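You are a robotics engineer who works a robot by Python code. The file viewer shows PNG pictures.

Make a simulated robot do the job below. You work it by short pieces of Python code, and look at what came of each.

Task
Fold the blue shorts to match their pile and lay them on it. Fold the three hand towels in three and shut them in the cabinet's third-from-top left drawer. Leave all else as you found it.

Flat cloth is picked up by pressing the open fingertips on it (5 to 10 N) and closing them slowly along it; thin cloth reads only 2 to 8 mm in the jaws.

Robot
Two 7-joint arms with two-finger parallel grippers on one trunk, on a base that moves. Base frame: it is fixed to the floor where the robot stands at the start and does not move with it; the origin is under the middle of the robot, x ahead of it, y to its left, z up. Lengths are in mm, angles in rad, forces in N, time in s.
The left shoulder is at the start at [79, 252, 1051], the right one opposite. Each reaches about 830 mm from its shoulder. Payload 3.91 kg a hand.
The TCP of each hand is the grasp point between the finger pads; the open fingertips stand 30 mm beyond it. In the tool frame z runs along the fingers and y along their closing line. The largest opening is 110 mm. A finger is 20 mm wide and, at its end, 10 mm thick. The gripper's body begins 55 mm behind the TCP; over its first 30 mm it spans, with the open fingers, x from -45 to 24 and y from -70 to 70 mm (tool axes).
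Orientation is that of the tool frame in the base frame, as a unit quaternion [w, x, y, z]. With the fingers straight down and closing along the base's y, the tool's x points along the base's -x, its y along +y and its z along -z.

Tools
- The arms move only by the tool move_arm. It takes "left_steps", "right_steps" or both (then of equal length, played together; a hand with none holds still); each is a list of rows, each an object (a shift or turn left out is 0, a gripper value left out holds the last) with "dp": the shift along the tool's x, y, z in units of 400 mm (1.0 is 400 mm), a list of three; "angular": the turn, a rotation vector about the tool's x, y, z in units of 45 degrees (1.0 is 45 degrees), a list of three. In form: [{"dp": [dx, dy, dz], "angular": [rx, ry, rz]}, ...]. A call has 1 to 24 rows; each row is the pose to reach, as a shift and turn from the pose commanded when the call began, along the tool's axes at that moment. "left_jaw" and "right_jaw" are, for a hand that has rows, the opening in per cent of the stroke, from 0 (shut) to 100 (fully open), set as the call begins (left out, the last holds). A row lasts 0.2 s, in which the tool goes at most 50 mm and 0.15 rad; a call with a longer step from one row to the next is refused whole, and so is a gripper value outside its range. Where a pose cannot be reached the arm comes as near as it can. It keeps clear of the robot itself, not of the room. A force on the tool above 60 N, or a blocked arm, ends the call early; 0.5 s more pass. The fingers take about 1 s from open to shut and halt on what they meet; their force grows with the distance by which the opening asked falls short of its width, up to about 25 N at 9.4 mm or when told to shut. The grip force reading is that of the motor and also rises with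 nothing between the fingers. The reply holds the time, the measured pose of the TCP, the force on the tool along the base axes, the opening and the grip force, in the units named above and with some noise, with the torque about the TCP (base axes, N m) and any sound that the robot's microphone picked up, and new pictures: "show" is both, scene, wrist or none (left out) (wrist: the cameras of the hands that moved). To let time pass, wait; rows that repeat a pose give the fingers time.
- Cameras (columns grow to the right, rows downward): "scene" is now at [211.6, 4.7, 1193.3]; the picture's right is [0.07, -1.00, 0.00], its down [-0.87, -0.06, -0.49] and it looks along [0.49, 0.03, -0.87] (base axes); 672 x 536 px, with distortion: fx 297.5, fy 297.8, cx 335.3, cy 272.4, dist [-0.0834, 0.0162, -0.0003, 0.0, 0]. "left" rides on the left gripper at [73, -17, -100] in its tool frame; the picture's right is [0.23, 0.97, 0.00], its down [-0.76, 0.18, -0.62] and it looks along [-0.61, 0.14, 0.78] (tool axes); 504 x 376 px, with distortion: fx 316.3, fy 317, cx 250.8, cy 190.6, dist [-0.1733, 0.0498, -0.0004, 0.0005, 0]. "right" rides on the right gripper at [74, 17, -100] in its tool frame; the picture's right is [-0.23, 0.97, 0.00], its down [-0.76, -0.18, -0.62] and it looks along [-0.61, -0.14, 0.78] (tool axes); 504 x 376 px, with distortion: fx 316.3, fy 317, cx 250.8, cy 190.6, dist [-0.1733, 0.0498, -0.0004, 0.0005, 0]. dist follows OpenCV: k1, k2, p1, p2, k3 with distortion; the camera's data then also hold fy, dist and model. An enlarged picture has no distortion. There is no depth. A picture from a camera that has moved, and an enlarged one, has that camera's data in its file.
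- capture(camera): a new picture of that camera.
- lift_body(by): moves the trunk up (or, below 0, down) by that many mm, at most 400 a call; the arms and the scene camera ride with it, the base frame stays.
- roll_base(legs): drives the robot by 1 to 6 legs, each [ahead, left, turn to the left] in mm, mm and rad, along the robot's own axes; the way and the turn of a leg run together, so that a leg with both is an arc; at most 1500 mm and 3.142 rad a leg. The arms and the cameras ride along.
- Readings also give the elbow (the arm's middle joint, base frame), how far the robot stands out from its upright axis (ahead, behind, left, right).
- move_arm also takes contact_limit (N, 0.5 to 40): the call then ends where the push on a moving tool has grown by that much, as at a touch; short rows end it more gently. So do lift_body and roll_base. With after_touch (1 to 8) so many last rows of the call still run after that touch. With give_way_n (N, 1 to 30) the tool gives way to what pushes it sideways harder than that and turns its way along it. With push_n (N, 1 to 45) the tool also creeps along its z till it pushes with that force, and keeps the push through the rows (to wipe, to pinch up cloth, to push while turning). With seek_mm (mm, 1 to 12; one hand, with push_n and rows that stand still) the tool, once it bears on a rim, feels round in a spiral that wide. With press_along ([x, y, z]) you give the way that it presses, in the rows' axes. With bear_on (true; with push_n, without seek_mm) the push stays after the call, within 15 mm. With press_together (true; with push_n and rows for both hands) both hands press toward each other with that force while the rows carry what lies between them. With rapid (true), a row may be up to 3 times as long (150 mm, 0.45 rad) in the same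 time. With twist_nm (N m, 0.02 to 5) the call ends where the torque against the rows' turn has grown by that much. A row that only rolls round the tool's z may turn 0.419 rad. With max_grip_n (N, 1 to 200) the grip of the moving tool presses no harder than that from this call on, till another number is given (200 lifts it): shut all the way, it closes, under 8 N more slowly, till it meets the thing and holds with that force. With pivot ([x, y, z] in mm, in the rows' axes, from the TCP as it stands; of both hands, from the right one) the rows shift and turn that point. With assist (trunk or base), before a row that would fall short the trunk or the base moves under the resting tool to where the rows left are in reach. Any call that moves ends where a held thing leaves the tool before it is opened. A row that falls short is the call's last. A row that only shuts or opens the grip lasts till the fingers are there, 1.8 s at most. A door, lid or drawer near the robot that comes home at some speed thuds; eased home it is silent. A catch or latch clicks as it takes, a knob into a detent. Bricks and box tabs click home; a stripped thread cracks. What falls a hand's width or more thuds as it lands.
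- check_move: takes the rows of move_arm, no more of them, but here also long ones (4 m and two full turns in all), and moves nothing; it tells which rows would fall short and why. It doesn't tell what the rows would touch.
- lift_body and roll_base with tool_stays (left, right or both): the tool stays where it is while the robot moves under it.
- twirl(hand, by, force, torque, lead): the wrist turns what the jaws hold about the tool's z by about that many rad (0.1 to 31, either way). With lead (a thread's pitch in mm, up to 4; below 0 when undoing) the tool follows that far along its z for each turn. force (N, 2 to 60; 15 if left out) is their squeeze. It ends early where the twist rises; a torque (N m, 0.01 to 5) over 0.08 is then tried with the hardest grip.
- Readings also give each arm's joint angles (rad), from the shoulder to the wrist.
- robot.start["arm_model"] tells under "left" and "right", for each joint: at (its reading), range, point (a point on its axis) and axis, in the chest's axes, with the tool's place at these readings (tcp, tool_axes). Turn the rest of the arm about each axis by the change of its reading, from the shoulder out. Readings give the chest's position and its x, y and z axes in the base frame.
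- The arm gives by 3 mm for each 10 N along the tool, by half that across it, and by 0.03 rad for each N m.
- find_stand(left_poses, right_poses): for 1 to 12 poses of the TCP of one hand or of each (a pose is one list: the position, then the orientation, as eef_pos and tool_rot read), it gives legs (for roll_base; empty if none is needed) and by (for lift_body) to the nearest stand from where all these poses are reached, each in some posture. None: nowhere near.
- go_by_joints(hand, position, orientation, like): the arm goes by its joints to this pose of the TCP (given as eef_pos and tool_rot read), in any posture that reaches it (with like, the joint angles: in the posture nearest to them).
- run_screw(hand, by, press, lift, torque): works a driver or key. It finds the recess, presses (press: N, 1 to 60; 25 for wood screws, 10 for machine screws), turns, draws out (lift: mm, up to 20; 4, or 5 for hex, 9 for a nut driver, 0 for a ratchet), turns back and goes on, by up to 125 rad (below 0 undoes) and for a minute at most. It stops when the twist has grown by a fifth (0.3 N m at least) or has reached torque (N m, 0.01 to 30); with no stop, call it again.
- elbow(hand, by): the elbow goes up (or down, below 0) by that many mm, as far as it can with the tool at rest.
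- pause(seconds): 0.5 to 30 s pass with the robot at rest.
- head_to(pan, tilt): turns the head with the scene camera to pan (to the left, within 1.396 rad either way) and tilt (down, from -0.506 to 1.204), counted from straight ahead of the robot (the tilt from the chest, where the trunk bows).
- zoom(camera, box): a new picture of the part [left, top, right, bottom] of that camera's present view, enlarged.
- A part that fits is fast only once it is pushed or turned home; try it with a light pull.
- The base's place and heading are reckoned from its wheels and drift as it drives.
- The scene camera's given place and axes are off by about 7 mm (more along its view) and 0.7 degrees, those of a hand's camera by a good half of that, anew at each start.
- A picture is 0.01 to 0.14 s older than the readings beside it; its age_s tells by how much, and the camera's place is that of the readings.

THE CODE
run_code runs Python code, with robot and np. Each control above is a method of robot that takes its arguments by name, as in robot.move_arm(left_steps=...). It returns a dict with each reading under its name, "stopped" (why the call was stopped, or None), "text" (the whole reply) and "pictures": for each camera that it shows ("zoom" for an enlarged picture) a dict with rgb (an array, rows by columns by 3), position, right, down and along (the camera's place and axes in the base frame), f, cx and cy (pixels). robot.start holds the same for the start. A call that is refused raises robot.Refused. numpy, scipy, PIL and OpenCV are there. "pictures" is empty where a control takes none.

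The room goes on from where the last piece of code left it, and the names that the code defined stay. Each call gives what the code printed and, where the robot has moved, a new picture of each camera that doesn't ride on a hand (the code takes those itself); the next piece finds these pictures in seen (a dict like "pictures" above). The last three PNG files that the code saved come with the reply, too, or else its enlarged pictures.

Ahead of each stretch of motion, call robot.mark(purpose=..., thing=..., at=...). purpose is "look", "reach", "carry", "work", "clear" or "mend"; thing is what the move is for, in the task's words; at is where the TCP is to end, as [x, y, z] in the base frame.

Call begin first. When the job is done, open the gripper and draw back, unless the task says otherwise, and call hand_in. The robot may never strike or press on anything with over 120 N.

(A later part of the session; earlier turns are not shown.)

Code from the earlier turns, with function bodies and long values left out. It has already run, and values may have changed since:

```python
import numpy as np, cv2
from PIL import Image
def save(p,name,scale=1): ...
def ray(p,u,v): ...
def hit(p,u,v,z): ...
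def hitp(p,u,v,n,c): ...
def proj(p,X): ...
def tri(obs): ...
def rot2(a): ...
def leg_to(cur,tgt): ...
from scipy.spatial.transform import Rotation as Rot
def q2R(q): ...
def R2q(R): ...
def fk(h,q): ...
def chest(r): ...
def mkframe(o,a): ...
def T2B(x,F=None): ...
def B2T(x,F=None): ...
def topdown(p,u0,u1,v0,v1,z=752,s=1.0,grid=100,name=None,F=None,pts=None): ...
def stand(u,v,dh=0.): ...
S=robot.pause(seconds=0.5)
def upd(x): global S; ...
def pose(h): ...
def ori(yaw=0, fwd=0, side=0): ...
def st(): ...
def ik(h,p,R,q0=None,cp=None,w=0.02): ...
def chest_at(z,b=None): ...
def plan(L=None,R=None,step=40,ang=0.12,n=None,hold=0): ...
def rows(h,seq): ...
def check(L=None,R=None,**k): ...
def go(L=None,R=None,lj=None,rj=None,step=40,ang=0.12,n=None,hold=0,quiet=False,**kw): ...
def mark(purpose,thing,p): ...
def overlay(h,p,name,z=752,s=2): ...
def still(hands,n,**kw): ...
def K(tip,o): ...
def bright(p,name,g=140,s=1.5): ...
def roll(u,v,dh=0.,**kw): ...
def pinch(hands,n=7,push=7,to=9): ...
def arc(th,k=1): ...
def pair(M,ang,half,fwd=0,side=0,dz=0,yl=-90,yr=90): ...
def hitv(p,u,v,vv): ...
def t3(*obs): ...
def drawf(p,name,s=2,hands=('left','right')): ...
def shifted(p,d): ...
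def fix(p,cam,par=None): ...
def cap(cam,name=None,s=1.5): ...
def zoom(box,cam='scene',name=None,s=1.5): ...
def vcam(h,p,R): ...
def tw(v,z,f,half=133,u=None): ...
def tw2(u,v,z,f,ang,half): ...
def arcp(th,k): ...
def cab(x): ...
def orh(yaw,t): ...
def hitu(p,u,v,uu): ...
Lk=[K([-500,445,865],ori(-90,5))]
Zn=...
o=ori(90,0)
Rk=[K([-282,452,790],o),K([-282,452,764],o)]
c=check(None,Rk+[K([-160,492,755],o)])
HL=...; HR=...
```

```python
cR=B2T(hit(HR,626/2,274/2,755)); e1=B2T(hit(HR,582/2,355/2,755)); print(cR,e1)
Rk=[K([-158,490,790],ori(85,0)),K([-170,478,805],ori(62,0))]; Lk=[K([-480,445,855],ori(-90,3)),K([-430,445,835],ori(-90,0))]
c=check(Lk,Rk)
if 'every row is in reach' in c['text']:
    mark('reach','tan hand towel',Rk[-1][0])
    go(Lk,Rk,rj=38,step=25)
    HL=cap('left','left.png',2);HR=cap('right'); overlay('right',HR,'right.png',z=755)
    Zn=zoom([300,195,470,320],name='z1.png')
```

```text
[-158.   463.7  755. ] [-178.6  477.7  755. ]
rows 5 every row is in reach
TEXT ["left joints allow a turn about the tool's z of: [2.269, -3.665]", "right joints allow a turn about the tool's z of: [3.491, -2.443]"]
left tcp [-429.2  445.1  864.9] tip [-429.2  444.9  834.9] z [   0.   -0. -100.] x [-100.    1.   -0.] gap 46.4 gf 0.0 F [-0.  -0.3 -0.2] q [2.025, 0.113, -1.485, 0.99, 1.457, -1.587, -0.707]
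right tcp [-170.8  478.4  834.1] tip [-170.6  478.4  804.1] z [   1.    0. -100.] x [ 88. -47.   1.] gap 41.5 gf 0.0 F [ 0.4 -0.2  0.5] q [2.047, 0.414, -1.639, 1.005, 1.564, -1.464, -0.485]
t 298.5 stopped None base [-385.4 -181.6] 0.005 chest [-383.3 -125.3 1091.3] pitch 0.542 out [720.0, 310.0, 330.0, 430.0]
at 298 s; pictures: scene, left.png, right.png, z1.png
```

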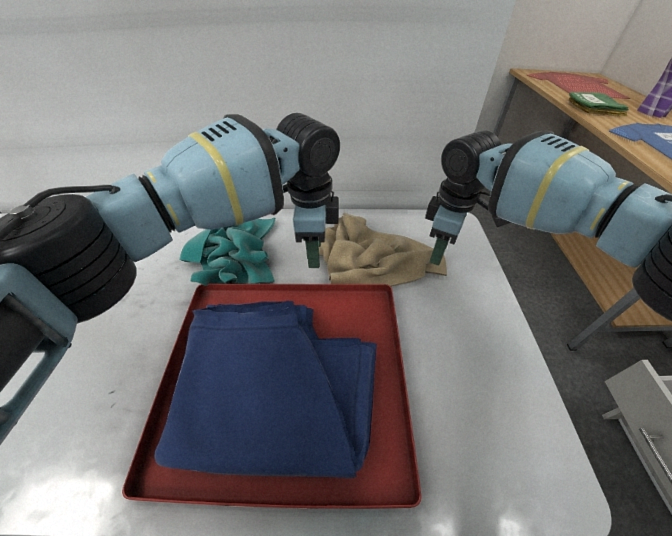

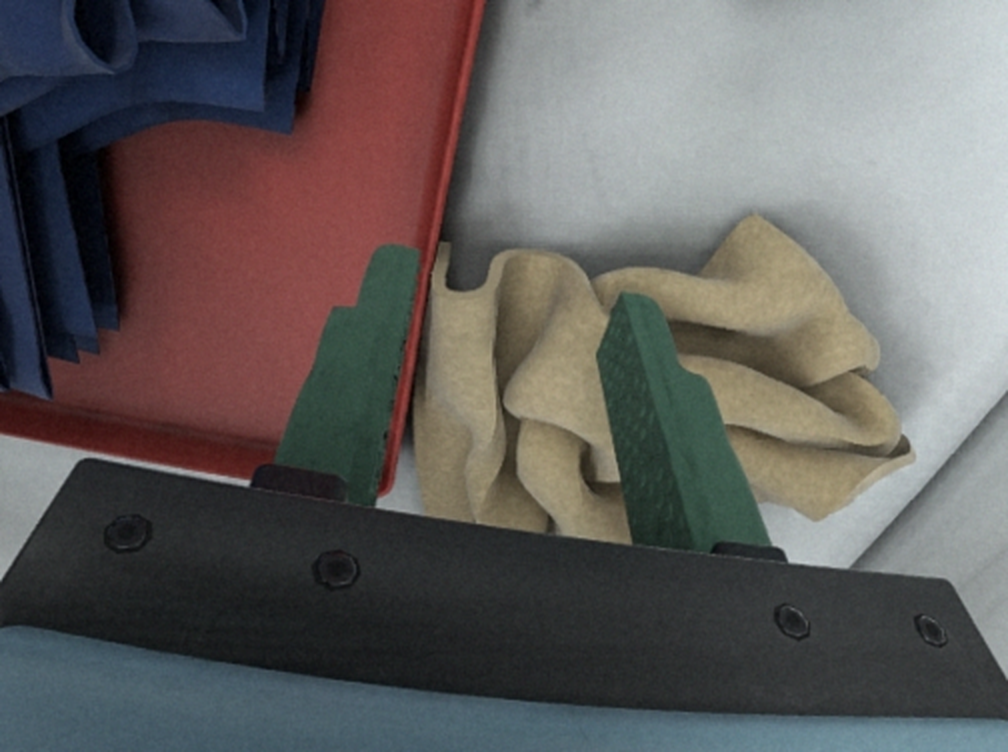

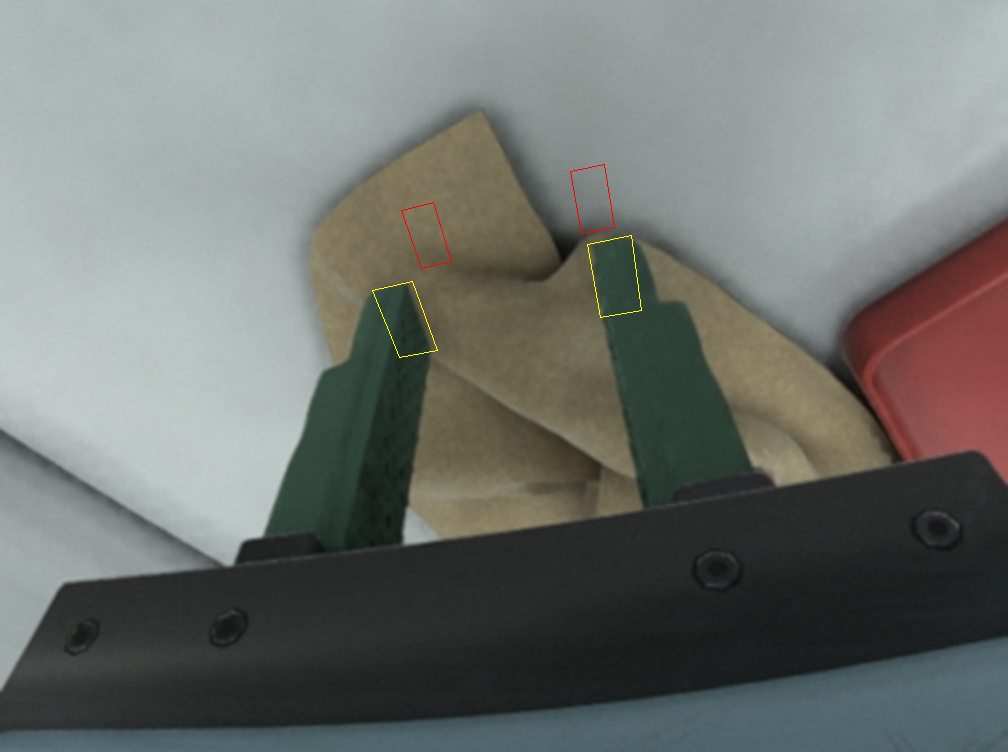

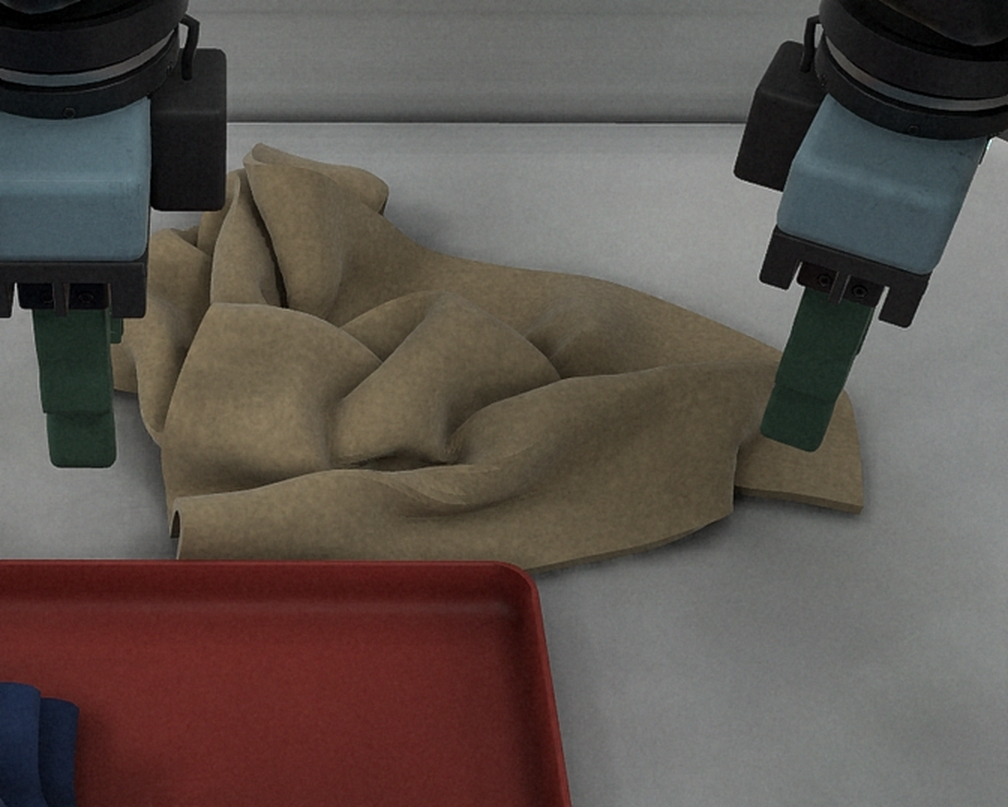

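```python
cR=B2T(hit(HR,483/2,110/2,754)); e1=B2T(hit(HR,560/2,260/2,754)); print(cR,e1,B2T(hit(Zn,862/1.5,509/1.5,754)))
e=(e1-cR)/np.linalg.norm(e1-cR); f=np.array([e[1],-e[0],0]); print(e,f); yaw=90+np.degrees(np.arctan2(-e[1],-e[0])); print(yaw)
g=cR+17*e+14*f; g[2]=765; o=orh(yaw,0); o=Rot.from_rotvec(np.radians(3)*np.cross([0,0,-1],f)).as_matrix()@o; print(g,o[:,2])
c=check(None,[K(g,o),K(g-[0,0,12],o)])
if 'every row is in reach' in c['text']:
    mark('reach','tan hand towel',g+[0,0,20])
    go(None,[K(g,o)],step=22,quiet=True)
    still(['right'],5,push_n=7); print(pose('right')[0],S['right_wrist_force'])
    mark('work','tan hand towel',pose('right')[0])
    pinch(['right'],n=3)
    HR=cap('right','right.png',1.5)
```

```text
[-141.8  462.7  754. ] [-192.2  475.7  754. ] [-141.9  467.7  754. ]
[-1.   0.3  0. ] [0.3 1.  0. ]
75.51182132933113
[-154.8  480.5  765. ] [ 0.   0.1 -1. ]
rows 3 every row is in reach
TEXT ["right joints allow a turn about the tool's z of: [3.665, -2.269]"]
[-155.3  479.5  785.3] [0.6, -0.4, 4.0]
slow [(10.4, 0.2)] 304.2
full [(4.8, 25.2)] 305.4
at 305 s; pictures: scene, right.png
```

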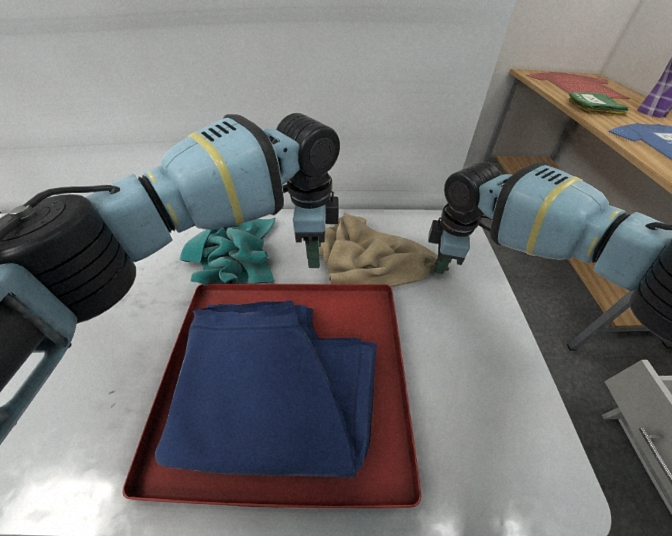

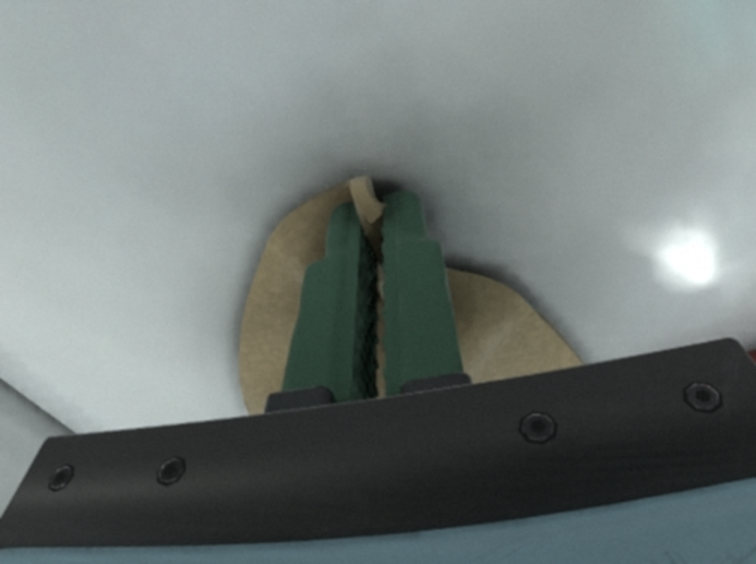

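```python
Rk=[K([-150,490,790],ori(80,6)),K([-60,590,815],ori(108,28))]
Lk=[K([-420,450,838],ori(-88,3)),K([-365,470,845],ori(-75,12))]
c=check(Lk,Rk,step=22)
if 'every row is in reach' in c['text']:
    mark('work','tan hand towel',Rk[-1][0])
    go(Lk,Rk,step=22)
    HL=cap('left','left.png',2)
    Zn=zoom([320,180,510,320],name='z1.png')
```

```text
rows 8 every row is in reach
TEXT ["left joints allow a turn about the tool's z of: [2.618, -3.491]", "right joints allow a turn about the tool's z of: [4.538, -1.396]"]
off target right [ 0.9 -0.4 -4.5] 0.009
left tcp [-365.1  464.2  874. ] tip [-365.2  470.4  844.7] z [ -0.  21. -98.] x [-97. -26.  -5.] gap 46.4 gf 0.2 F [-0.4 -0.3 -0.4] q [2.039, -0.026, -1.496, 0.932, 1.293, -1.47, -0.346]
right tcp [-59.1 575.5 837. ] tip [-59.1 589.4 810.4] z [  0.  46. -89.] x [95. 27. 14.] gap 4.6 gf 25.0 F [ 0.  -0.6  0.2] q [2.002, 0.546, -1.604, 0.885, 1.365, -0.991, -1.473]
t 307.5 stopped None base [-385.4 -181.5] 0.005 chest [-383.6 -125.3 1091.2] pitch 0.542 out [780.0, 310.0, 310.0, 460.0]
at 308 s; pictures: scene, left.png, z1.png
```

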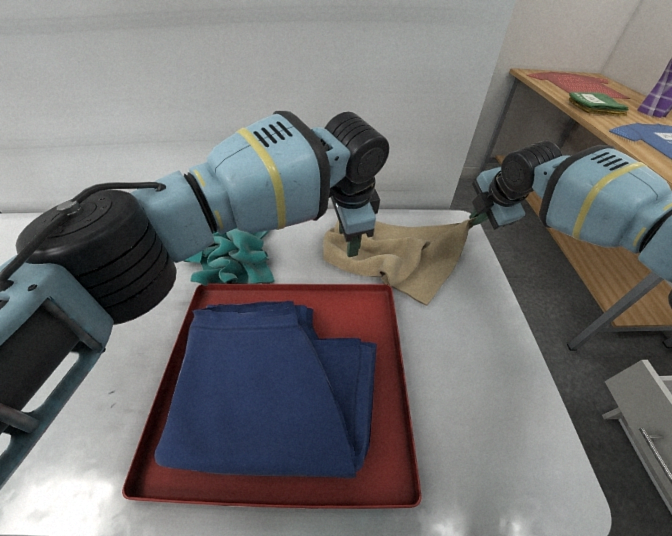

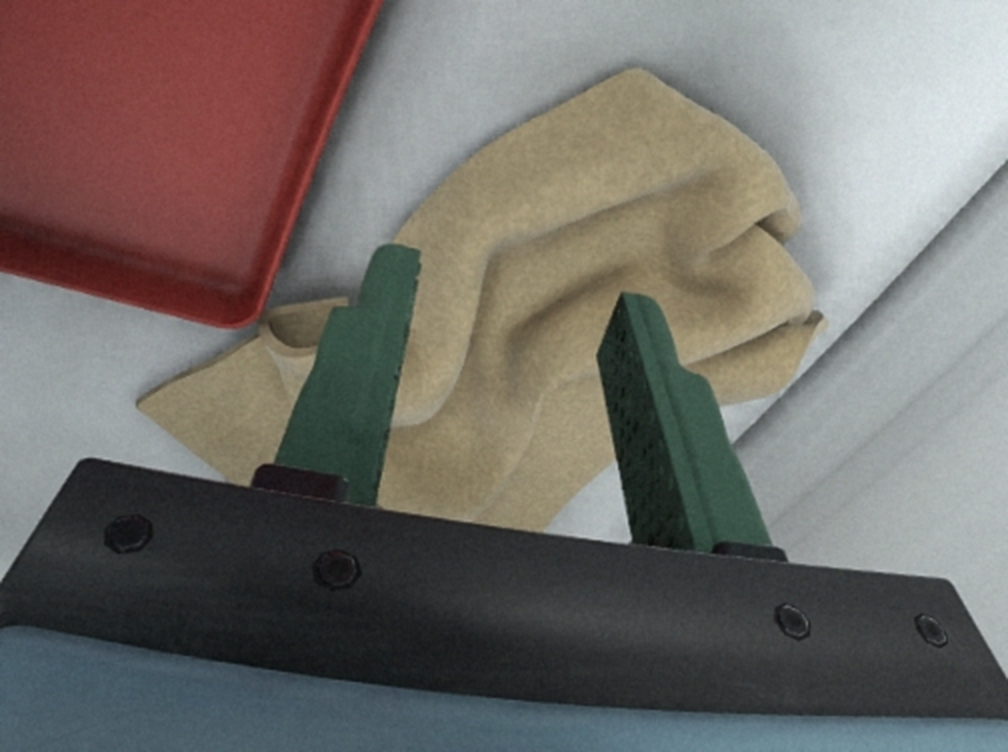

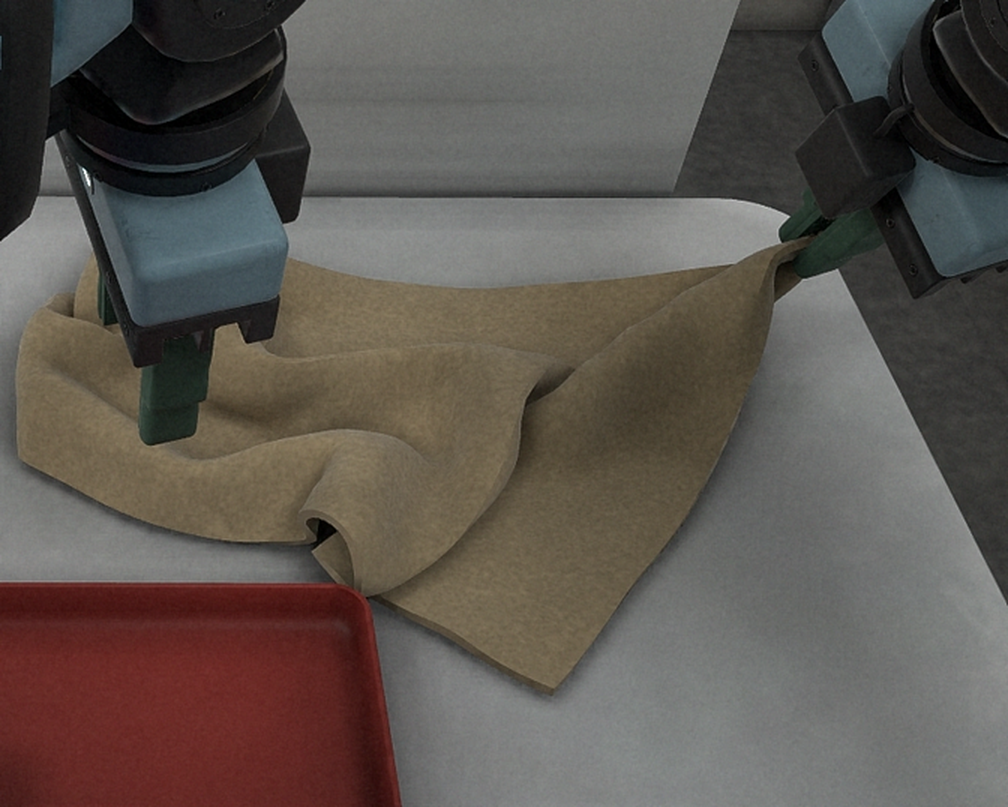

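```python
c1=vcam('left',[-1098.2,40.4,935.1],ori(-90)); c2=vcam('right',[-838.5,39.3,934.8],ori(90))
bb=np.array([-971,-274.5,0])
print('knee',t3((c1,187/1.5,140/1.5),(c2,560/1.5,26/1.5))[0]-bb,t3((c1,190/1.5,20/1.5),(c2,568/1.5,143/1.5))[0]-bb)
print('foot',[B2T(hit(c1,u/1.5,v/1.5,20))-bb for u,v in ((160,42),(247,62),(240,100))])
cL=B2T(hit(Zn,553/1.5,690/1.5,754)); e1=B2T(hit(Zn,640/1.5,585/1.5,756)); s1=B2T(hit(Zn,420/1.5,618/1.5,754)); print(cL,e1,s1,B2T(hit(HL,138/2,402/2,754)))
e=(e1-cL); e[2]=0; e/=np.linalg.norm(e); f=np.array([-e[1],e[0],0]); g=cL+17*e+14*f; yaw=-90+np.degrees(np.arctan2(e[1],e[0])); print(g,yaw)
for bu,bv in ((-260,-200),(-230,-220),(-200,-230),(-300,-170)):
    b=stand(bu,bv); c0,C0=chest(S); cb=S['robot x, y, heading']; cp=(c0+np.array([b[0]-cb[0],b[1]-cb[1],0]),C0)
    print(bu,bv,ik('left',*K([g[0],g[1],752],ori(yaw)),cp=cp))
```

```text
knee [ 77.9  89.8 410.7] [-81.4  86.7 408.2]
foot [array([  46.3, -119.8,   20. ]), array([55.5, 66.6, 20. ]), array([138.6,  59. ,  20. ])]
[-202.1  387.7  754. ] [-156.2  439.6  756. ] [-248.9  423.4  754. ] [-209.6  384.8  754. ]
[-201.3  409.7  754. ] -41.44460391001926
-260 -200 (array([ 1.9, -0.2, -1.5,  0.6,  1.3, -1.5,  0.1]), np.float64(0.01237570137883413), np.float64(7.284452227419428e-05))
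-230 -220 (array([ 1.9, -0.2, -1.5,  0.5,  1.3, -1.5,  0. ]), np.float64(0.01945800233842371), np.float64(9.660903300593625e-05))
-200 -230 (array([ 1.9, -0.1, -1.5,  0.6,  1.3, -1.5,  0. ]), np.float64(0.011733158242365815), np.float64(6.384619991365635e-05))
-300 -170 (array([ 1.9, -0.3, -1.5,  0.7,  1.3, -1.5,  0.2]), np.float64(0.007742044838664978), np.float64(6.775076945281007e-05))
at 308 s; pictures: none, as the robot has not moved
```

```python
mark('reach','tan hand towel',g+[0,0,75])
go([K([-362,415,830],ori(-50,0))],quiet=True,lj=38)
roll(-230,-185,0.005,tool_stays='right')
o=Rot.from_rotvec(np.radians(3)*np.cross([0,0,-1],f)).as_matrix()@ori(yaw)
go([K([g[0],g[1],800],o)])
HL=cap('left'); overlay('left',HL,'left.png',z=754)
```

```text
TEXT ["left joints allow a turn about the tool's z of: [2.967, -2.967]"]
TEXT ['stops so far: 1', "stopped in leg 1: the robot was blocked (the scanner: something stands in the base's way); the commanded pose is now the measured one"]
TEXT ["left joints allow a turn about the tool's z of: [3.142, -2.793]", 'stops so far: 1']
left tcp [-200.2  408.8  829.7] tip [-201.3  409.8  799.7] z [  -4.    3. -100.] x [-66. -75.  -0.] gap 41.5 gf 0.0 F [-0.2  0.1 -0.1] q [1.962, -0.136, -1.501, 0.866, 1.349, -1.555, 0.274]
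right tcp [-55.7 575.  836.6] tip [-55.5 588.8 810. ] z [  0.  46. -89.] x [95. 27. 15.] gap 4.6 gf 24.8 F [ 0.1 -0.1  0.2] q [2.014, 0.339, -1.637, 0.881, 1.274, -1.037, -1.236]
t 315.9 stopped None base [-252.8 -187.5] 0.004 chest [-255.8 -128.3 1091.5] pitch 0.542 out [790.0, 310.0, 310.0, 400.0]
at 316 s; pictures: scene, left.png
```

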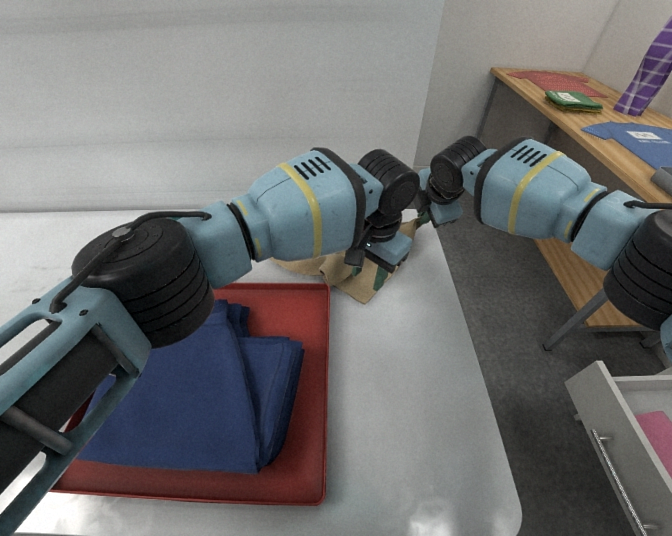

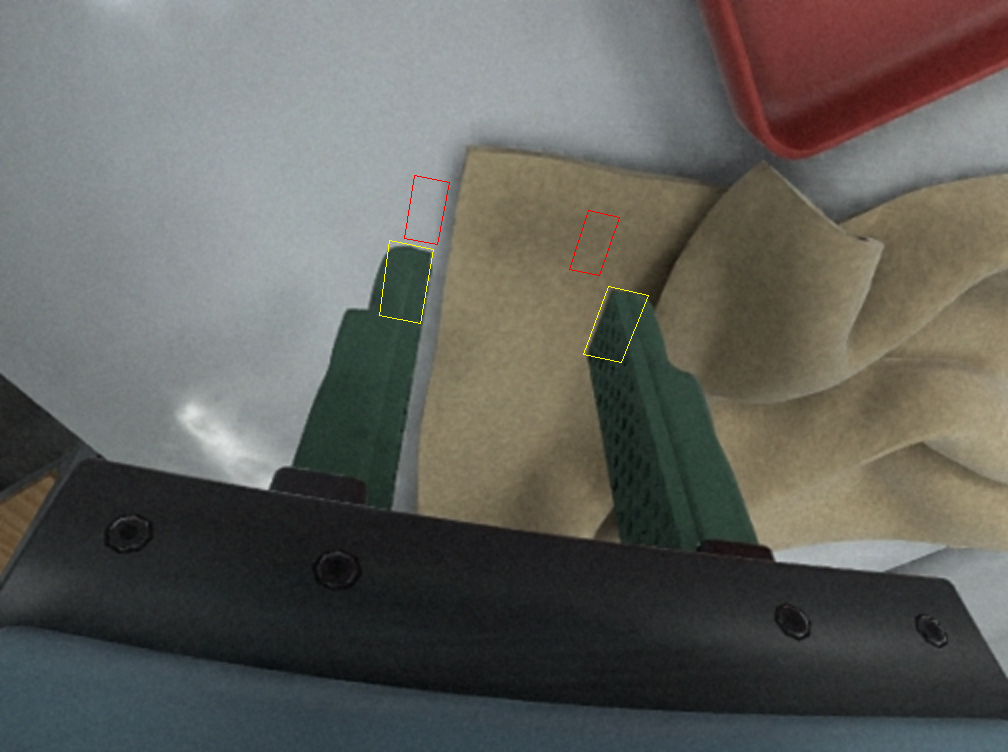

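```python
g2=g-3*e-1*f; g2[2]=762
mark('reach','tan hand towel',g2+[0,0,20])
go([K(g2,o)],step=22,quiet=True)
still(['left'],6,push_n=7); print(pose('left')[0],S['left_wrist_force'])
mark('work','tan hand towel',pose('left')[0])
pinch(['left'],n=3)
HL=cap('left','left.png',1.5)
UB=-253
Lk=[K([-205,405,800],ori(-45,0)),K([-255,385,950],ori(-60,15)),K([-320,385,1130],ori(-78,38)),K([-370,400,1270],ori(-90,55)),K([UB-126,410,1345],ori(-90,62))]
Rk=[K([-60,585,835],ori(108,28)),K([-70,535,965],ori(108,32)),K([-95,465,1130],ori(100,42)),K([-122,415,1270],ori(90,55)),K([UB+126,410,1345],ori(90,62))]
for a,b in zip(Lk,Rk): print(np.linalg.norm((a[0]+30*a[1][:,2])-(b[0]+30*b[1][:,2])))
c=check(Lk,Rk,step=35)
if 'every row is in reach' in c['text'] and S['left_finger_gap']>2:
    mark('carry','tan hand towel',Lk[-1][0])
    go(Lk,Rk,step=35)
    upd(robot.head_to(pan=0,tilt=0.5))
```

```text
TEXT ["left joints allow a turn about the tool's z of: [3.142, -2.793]", 'stops so far: 1']
TEXT ['stops so far: 1']
[-202.1  405.7  780.3] [-0.8, -0.7, 7.9]
TEXT ['stops so far: 1']
slow [(8.8, 1.3)] 321.3
TEXT ['stops so far: 1']
full [(4.8, 17.7)] 322.1
233.77339455121918
238.64199127563447
238.79907872519107
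248.45321491178174
252.0
rows 18 every row is in reach
TEXT ["left joints allow a turn about the tool's z of: [2.443, -3.84]", "right joints allow a turn about the tool's z of: [3.84, -2.443]", 'stops so far: 1']
off target left [-1.9  4.6 -3.5] 0.008
left tcp [-380.9  388.2 1355.6] tip [-380.8  414.6 1341.4] z [  0.  88. -47.] x [-100.    0.   -0.] gap 4.4 gf 17.1 F [-0.5  0.  -0.2] q [2.719, 0.428, -1.229, 1.499, 1.138, -1.656, -0.592]
right tcp [-126.3  385.3 1358.4] tip [-126.4  411.8 1344.3] z [ -0.  88. -47.] x [100.   0.   0.] gap 4.6 gf 24.9 F [ 0.3 -0.  -0.5] q [2.773, 0.457, -1.299, 1.511, 1.189, -1.621, -0.576]
t 326.3 stopped None base [-252.8 -187.5] 0.004 chest [-255.7 -127.7 1090.5] pitch 0.543 out [600.0, 310.0, 440.0, 450.0]
at 328 s; pictures: scene, left.png
```

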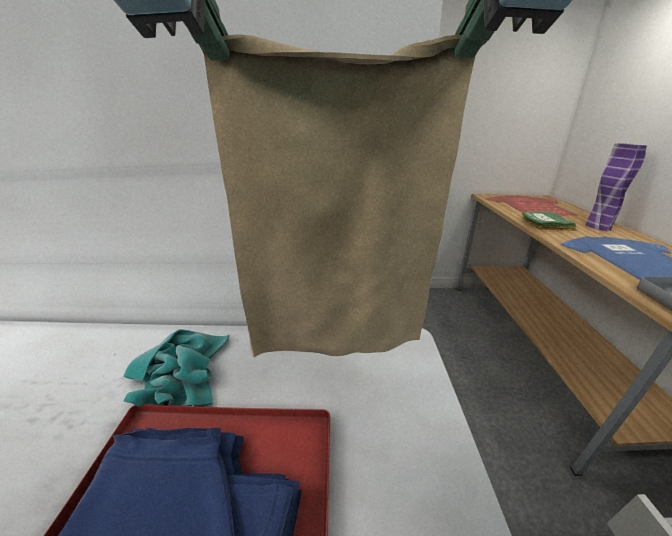

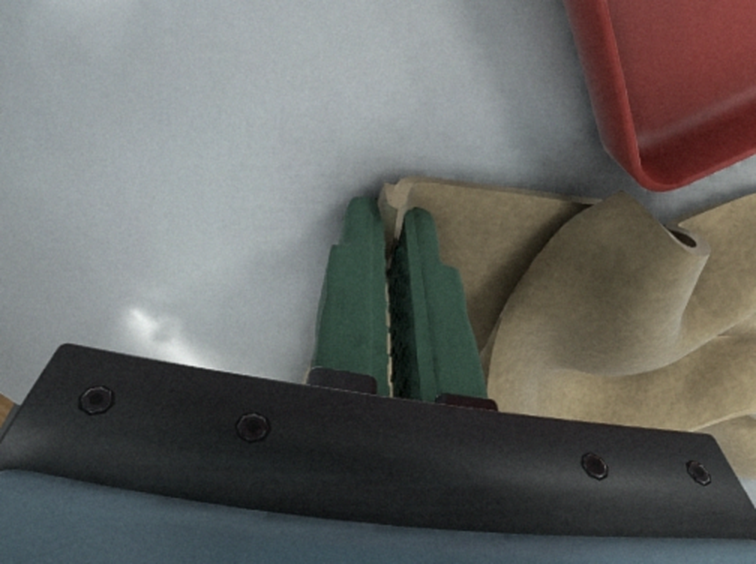

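```python
st()
p=cap('scene','a.png',1.5)
```

```text
left tcp [-381.1  387.6 1355.3] tip [-381.   414.  1341.1] z [  0.  88. -47.] x [-100.    0.   -0.] gap 4.4 gf 17.1 F [-0.5 -0.1 -0.4] q [2.717, 0.428, -1.229, 1.501, 1.138, -1.656, -0.59]
right tcp [-126.7  384.9 1358.6] tip [-126.7  411.3 1344.5] z [ -0.  88. -47.] x [100.   0.  -0.] gap 4.6 gf 25.1 F [ 0.4 -0.  -0.4] q [2.773, 0.456, -1.299, 1.511, 1.189, -1.621, -0.576]
t 327.6 stopped None base [-252.8 -187.5] 0.004 chest [-255.8 -128.1 1090.5] pitch 0.543 out [600.0, 310.0, 440.0, 450.0]
at 331 s; pictures: a.png
```

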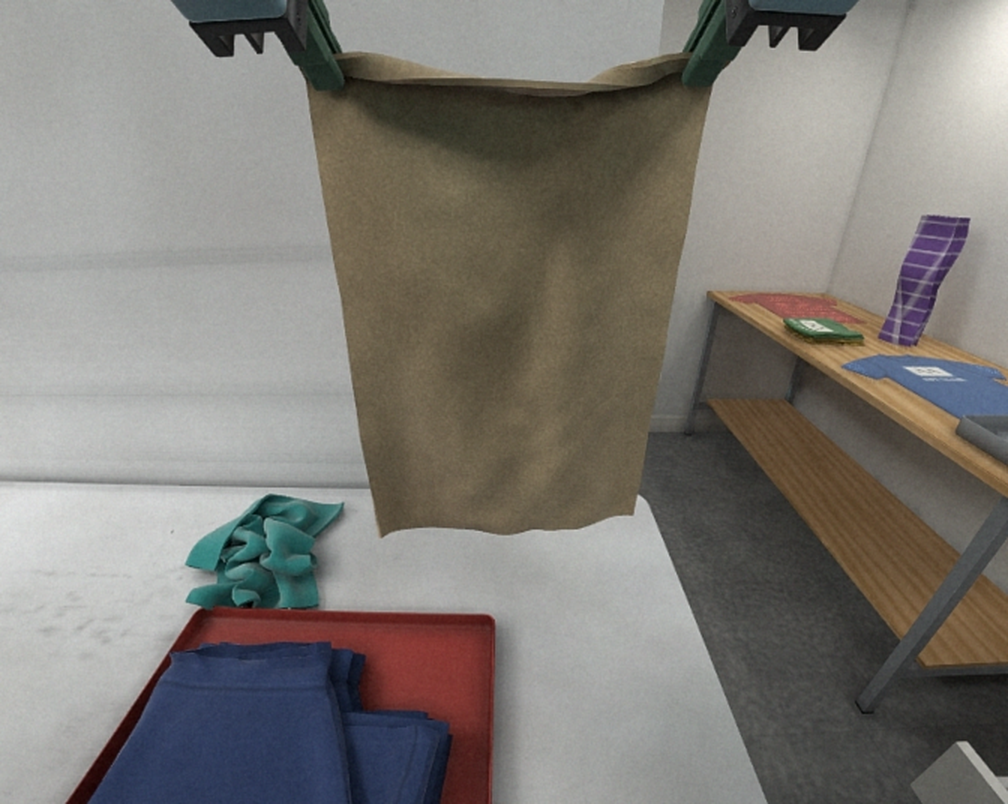

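```python
mark('carry','tan hand towel',[-1093,300,1355])
x=roll(-965,-275,0)
st()
p=cap('scene','a.png',1.5)
# hem position
print(B2T(p['position']))
```

```text
TEXT ['stops so far: 1']
left tcp [-1094.8   301.9  1355.1] tip [-1094.5   328.3  1340.9] z [  1.  88. -47.] x [-100.    1.   -1.] gap 4.4 gf 17.3 F [-0.6 -0.  -0.1] q [2.717, 0.428, -1.229, 1.501, 1.138, -1.656, -0.59]
right tcp [-840.7  297.9 1358.6] tip [-840.6  324.4 1344.5] z [  0.  88. -47.] x [100.  -0.  -0.] gap 4.6 gf 25.1 F [ 0.1  0.2 -0.7] q [2.773, 0.456, -1.299, 1.511, 1.189, -1.621, -0.576]
t 337.6 stopped None base [-969.4 -271.5] -0.003 chest [-971.8 -214.5 1090.5] pitch 0.543 out [600.0, 310.0, 440.0, 450.0]
[-971.8  -39.7 1273.2]
at 338 s; pictures: scene, a.png
```

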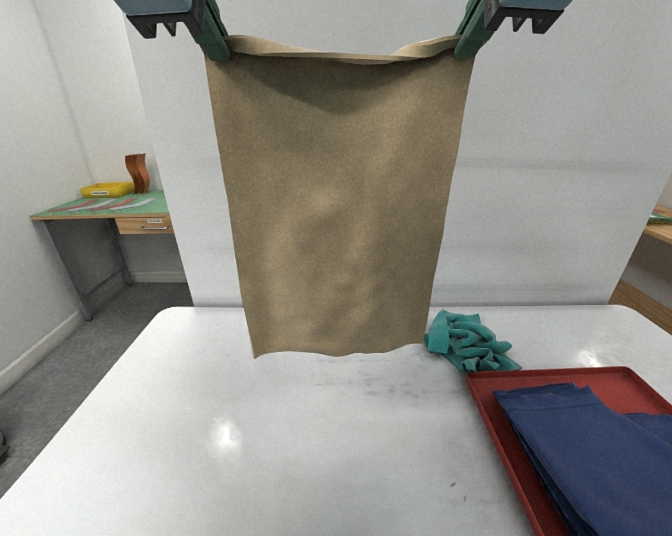

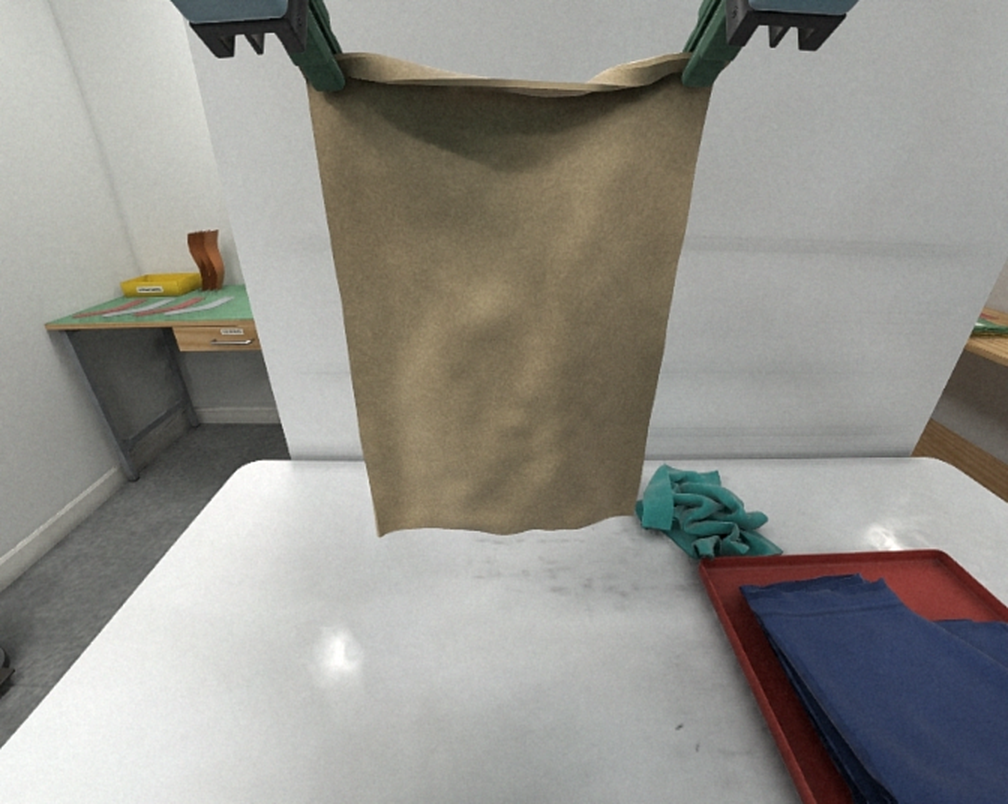

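```python
for q in [(380,537),(508,533),(635,515)]:
    print([hitv(p,q[0]/1.5,q[1]/1.5,vv) for vv in (310,335,360)])
pl=cap('left','l.png',1.5); pr=cap('right','r.png',1.5)
U=-968
ks=[tw(400,1275,56,128),tw(432,1200,48,128),tw(410,1162,44,128),tw(220,1017,25,128),tw(45,890,0,128)]
c=check([k[0] for k in ks],[k[1] for k in ks],step=30)
```

```text
[array([-1104.3,   310. ,   935.2]), array([-1113.8,   335. ,   911. ]), array([-1123.2,   360. ,   886.8])]
[array([-968.5,  310. ,  942.2]), array([-968.2,  335. ,  918.6]), array([-968. ,  360. ,  894.9])]
[array([-838.3,  310. ,  966. ]), array([-828.8,  335. ,  944. ]), array([-819.2,  360. ,  922.1])]
rows 22 every row is in reach
at 339 s; pictures: scene, l.png, r.png
```

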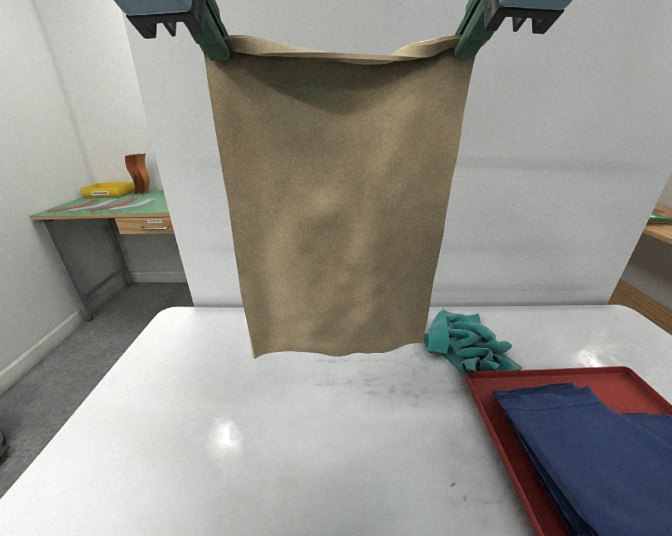

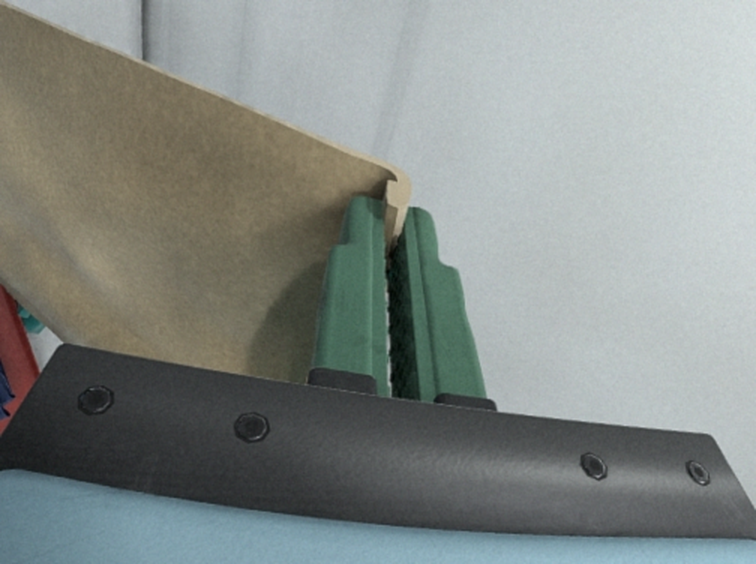

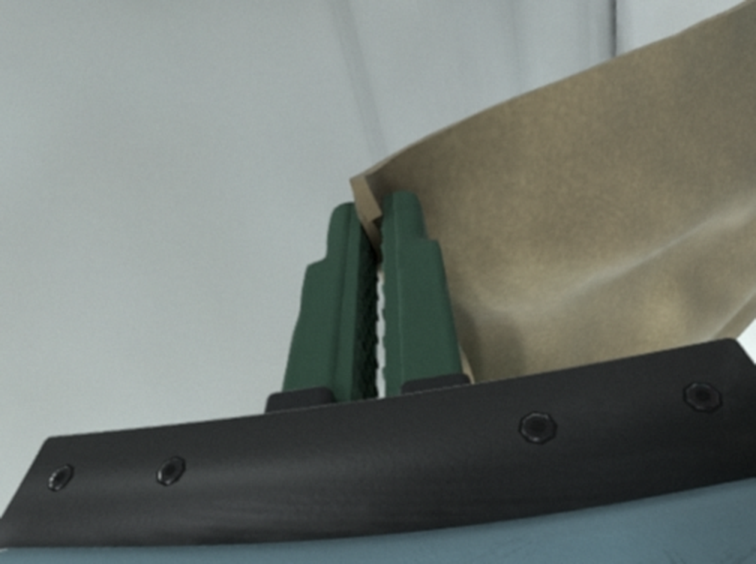

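```python
mark('carry','tan hand towel',ks[-1][0][0])
x=go([k[0] for k in ks],[k[1] for k in ks],step=30)
upd(robot.head_to(pan=0,tilt=0.9))
p=cap('scene','a.png',1.5)
topdown(p,-1250,-700,-50,500,z=754,s=1.6,grid=50,name='b.png');
```

```text
TEXT ["left joints allow a turn about the tool's z of: [3.142, -2.793]", "right joints allow a turn about the tool's z of: [2.793, -3.142]", 'stops so far: 1']
left tcp [-1095.7    44.5   919.6] tip [-1095.6    44.6   889.6] z [   0.    0. -100.] x [-100.   -0.   -0.] gap 4.4 gf 17.2 F [-0.3 -0.2 -0.5] q [2.11, 0.648, -1.445, 2.452, 1.656, -1.651, 0.243]
right tcp [-839.3   44.7  919.9] tip [-839.4   44.8  889.9] z [  -0.    0. -100.] x [100.  -0.  -0.] gap 4.4 gf 25.0 F [0.3 0.1 0.4] q [2.135, 0.681, -1.468, 2.461, 1.667, -1.63, 0.215]
t 343.7 stopped None base [-969.5 -271.4] -0.003 chest [-971.7 -214.5 1090. ] pitch 0.544 out [420.0, 310.0, 490.0, 500.0]
at 345 s; pictures: scene, a.png, b.png
```

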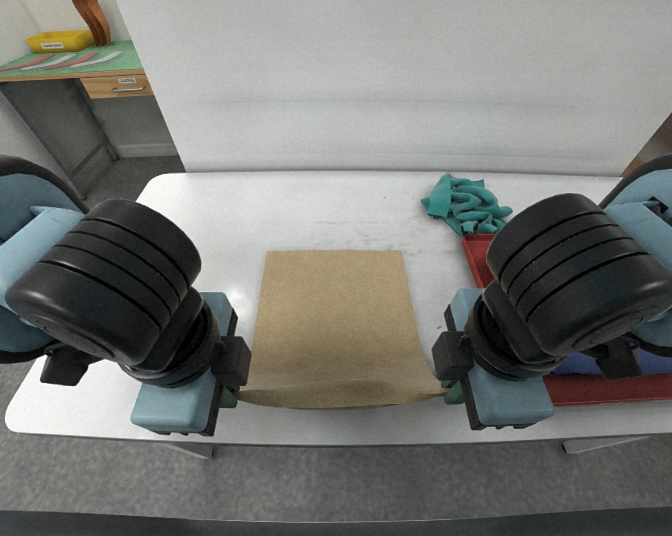

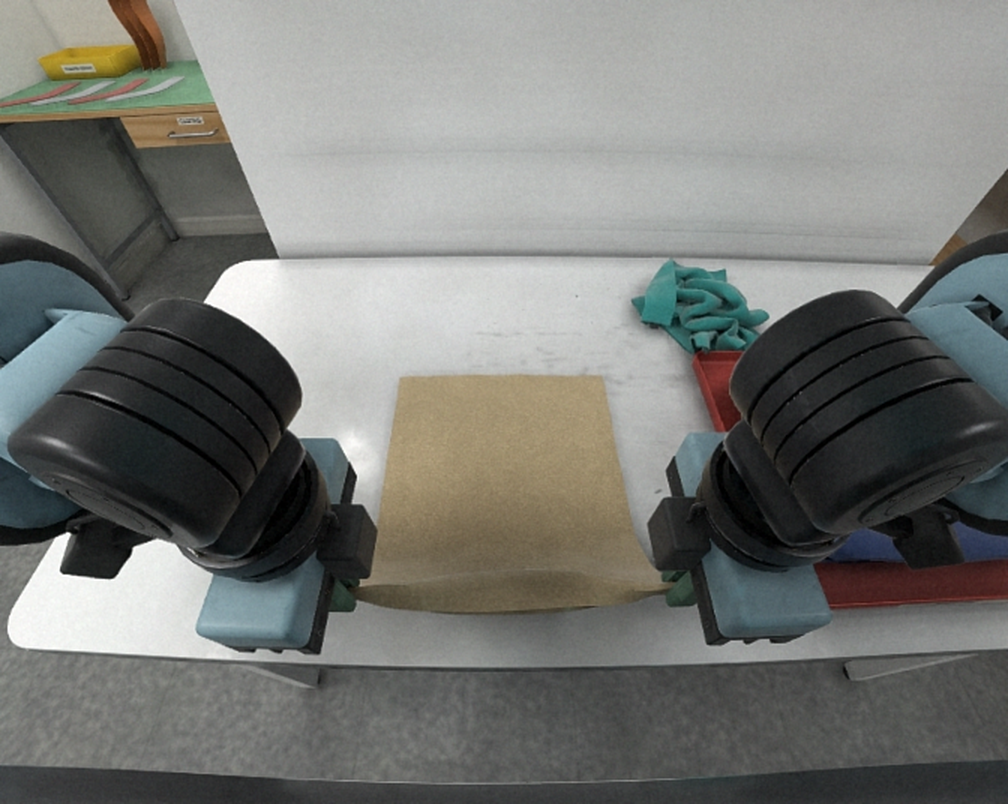

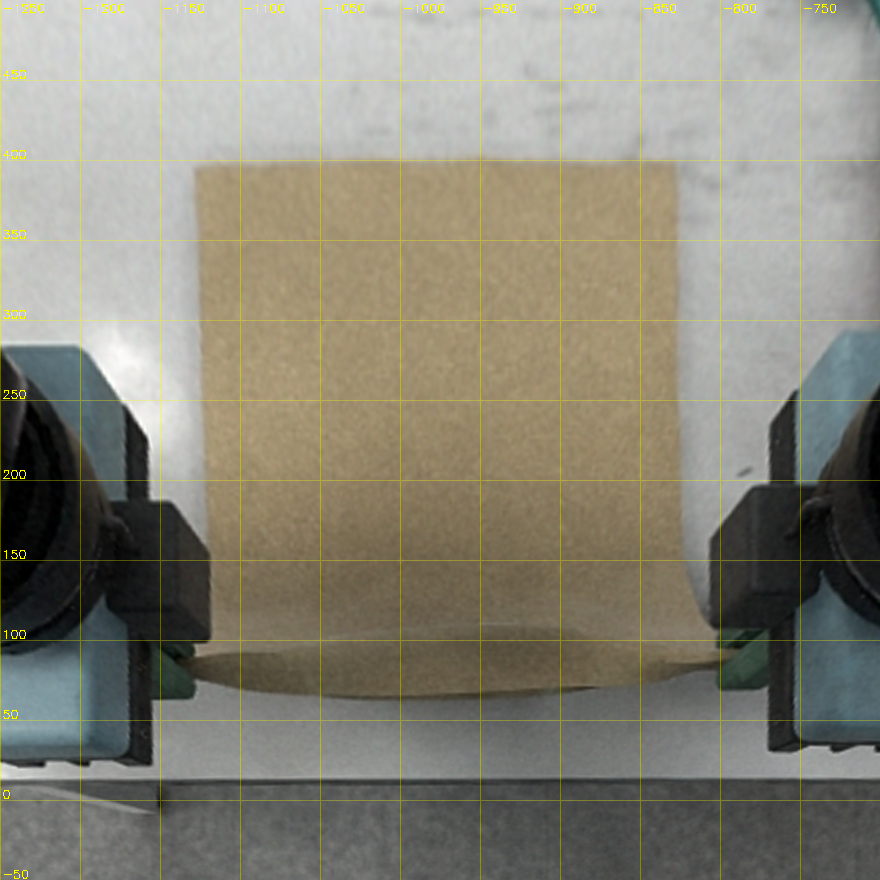

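```python
A_=1.3
ks=[pair([-970,64,880],A_,129,0),pair([-971.5,130,866],A_,130,-9),pair([-973,190,824],A_,130,-21),pair([-973.5,219,772],A_,130,-30)]
c=check([k[0] for k in ks],[k[1] for k in ks],step=25)
kk=[pair([-977.5,385,762],1.0,131.5,-2)]
c2=check([k[0] for k in kk],[k[1] for k in kk])
if 'every row' in c['text']:
    mark('work','tan hand towel',ks[-1][0][0])
    x=go([k[0] for k in ks],[k[1] for k in ks],step=25)
    p=cap('scene','a.png',1.5)
    topdown(p,-1250,-700,-50,500,z=757,s=1.6,grid=50,name='b.png')
    pl=cap('left'); pr=cap('right'); Image.fromarray(np.hstack([pl['rgb'],pr['rgb']])).save('c.png')
```

```text
rows 10 every row is in reach
rows 10 every row is in reach
TEXT ["left joints allow a turn about the tool's z of: [2.269, -3.665]", "right joints allow a turn about the tool's z of: [3.84, -2.269]", 'stops so far: 1']
left tcp [-1103.4   231.    798.7] tip [-1103.5   216.1   772.7] z [ -0. -50. -87.] x [-100.   -1.    1.] gap 4.4 gf 16.6 F [ 0.  -0.1 -0.4] q [1.881, 0.391, -1.548, 1.281, 1.789, -1.773, -0.639]
right tcp [-844.5  236.3  796.7] tip [-844.3  221.2  770.8] z [  1. -50. -86.] x [100.   3.  -1.] gap 4.4 gf 25.1 F [ 0.2 -0.4  0.7] q [1.906, 0.36, -1.593, 1.232, 1.82, -1.759, -0.705]
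t 347.5 stopped None base [-969.5 -271.4] -0.003 chest [-971.6 -214.7 1090.3] pitch 0.543 out [670.0, 310.0, 420.0, 410.0]
at 348 s; pictures: scene, a.png, b.png, c.png
```

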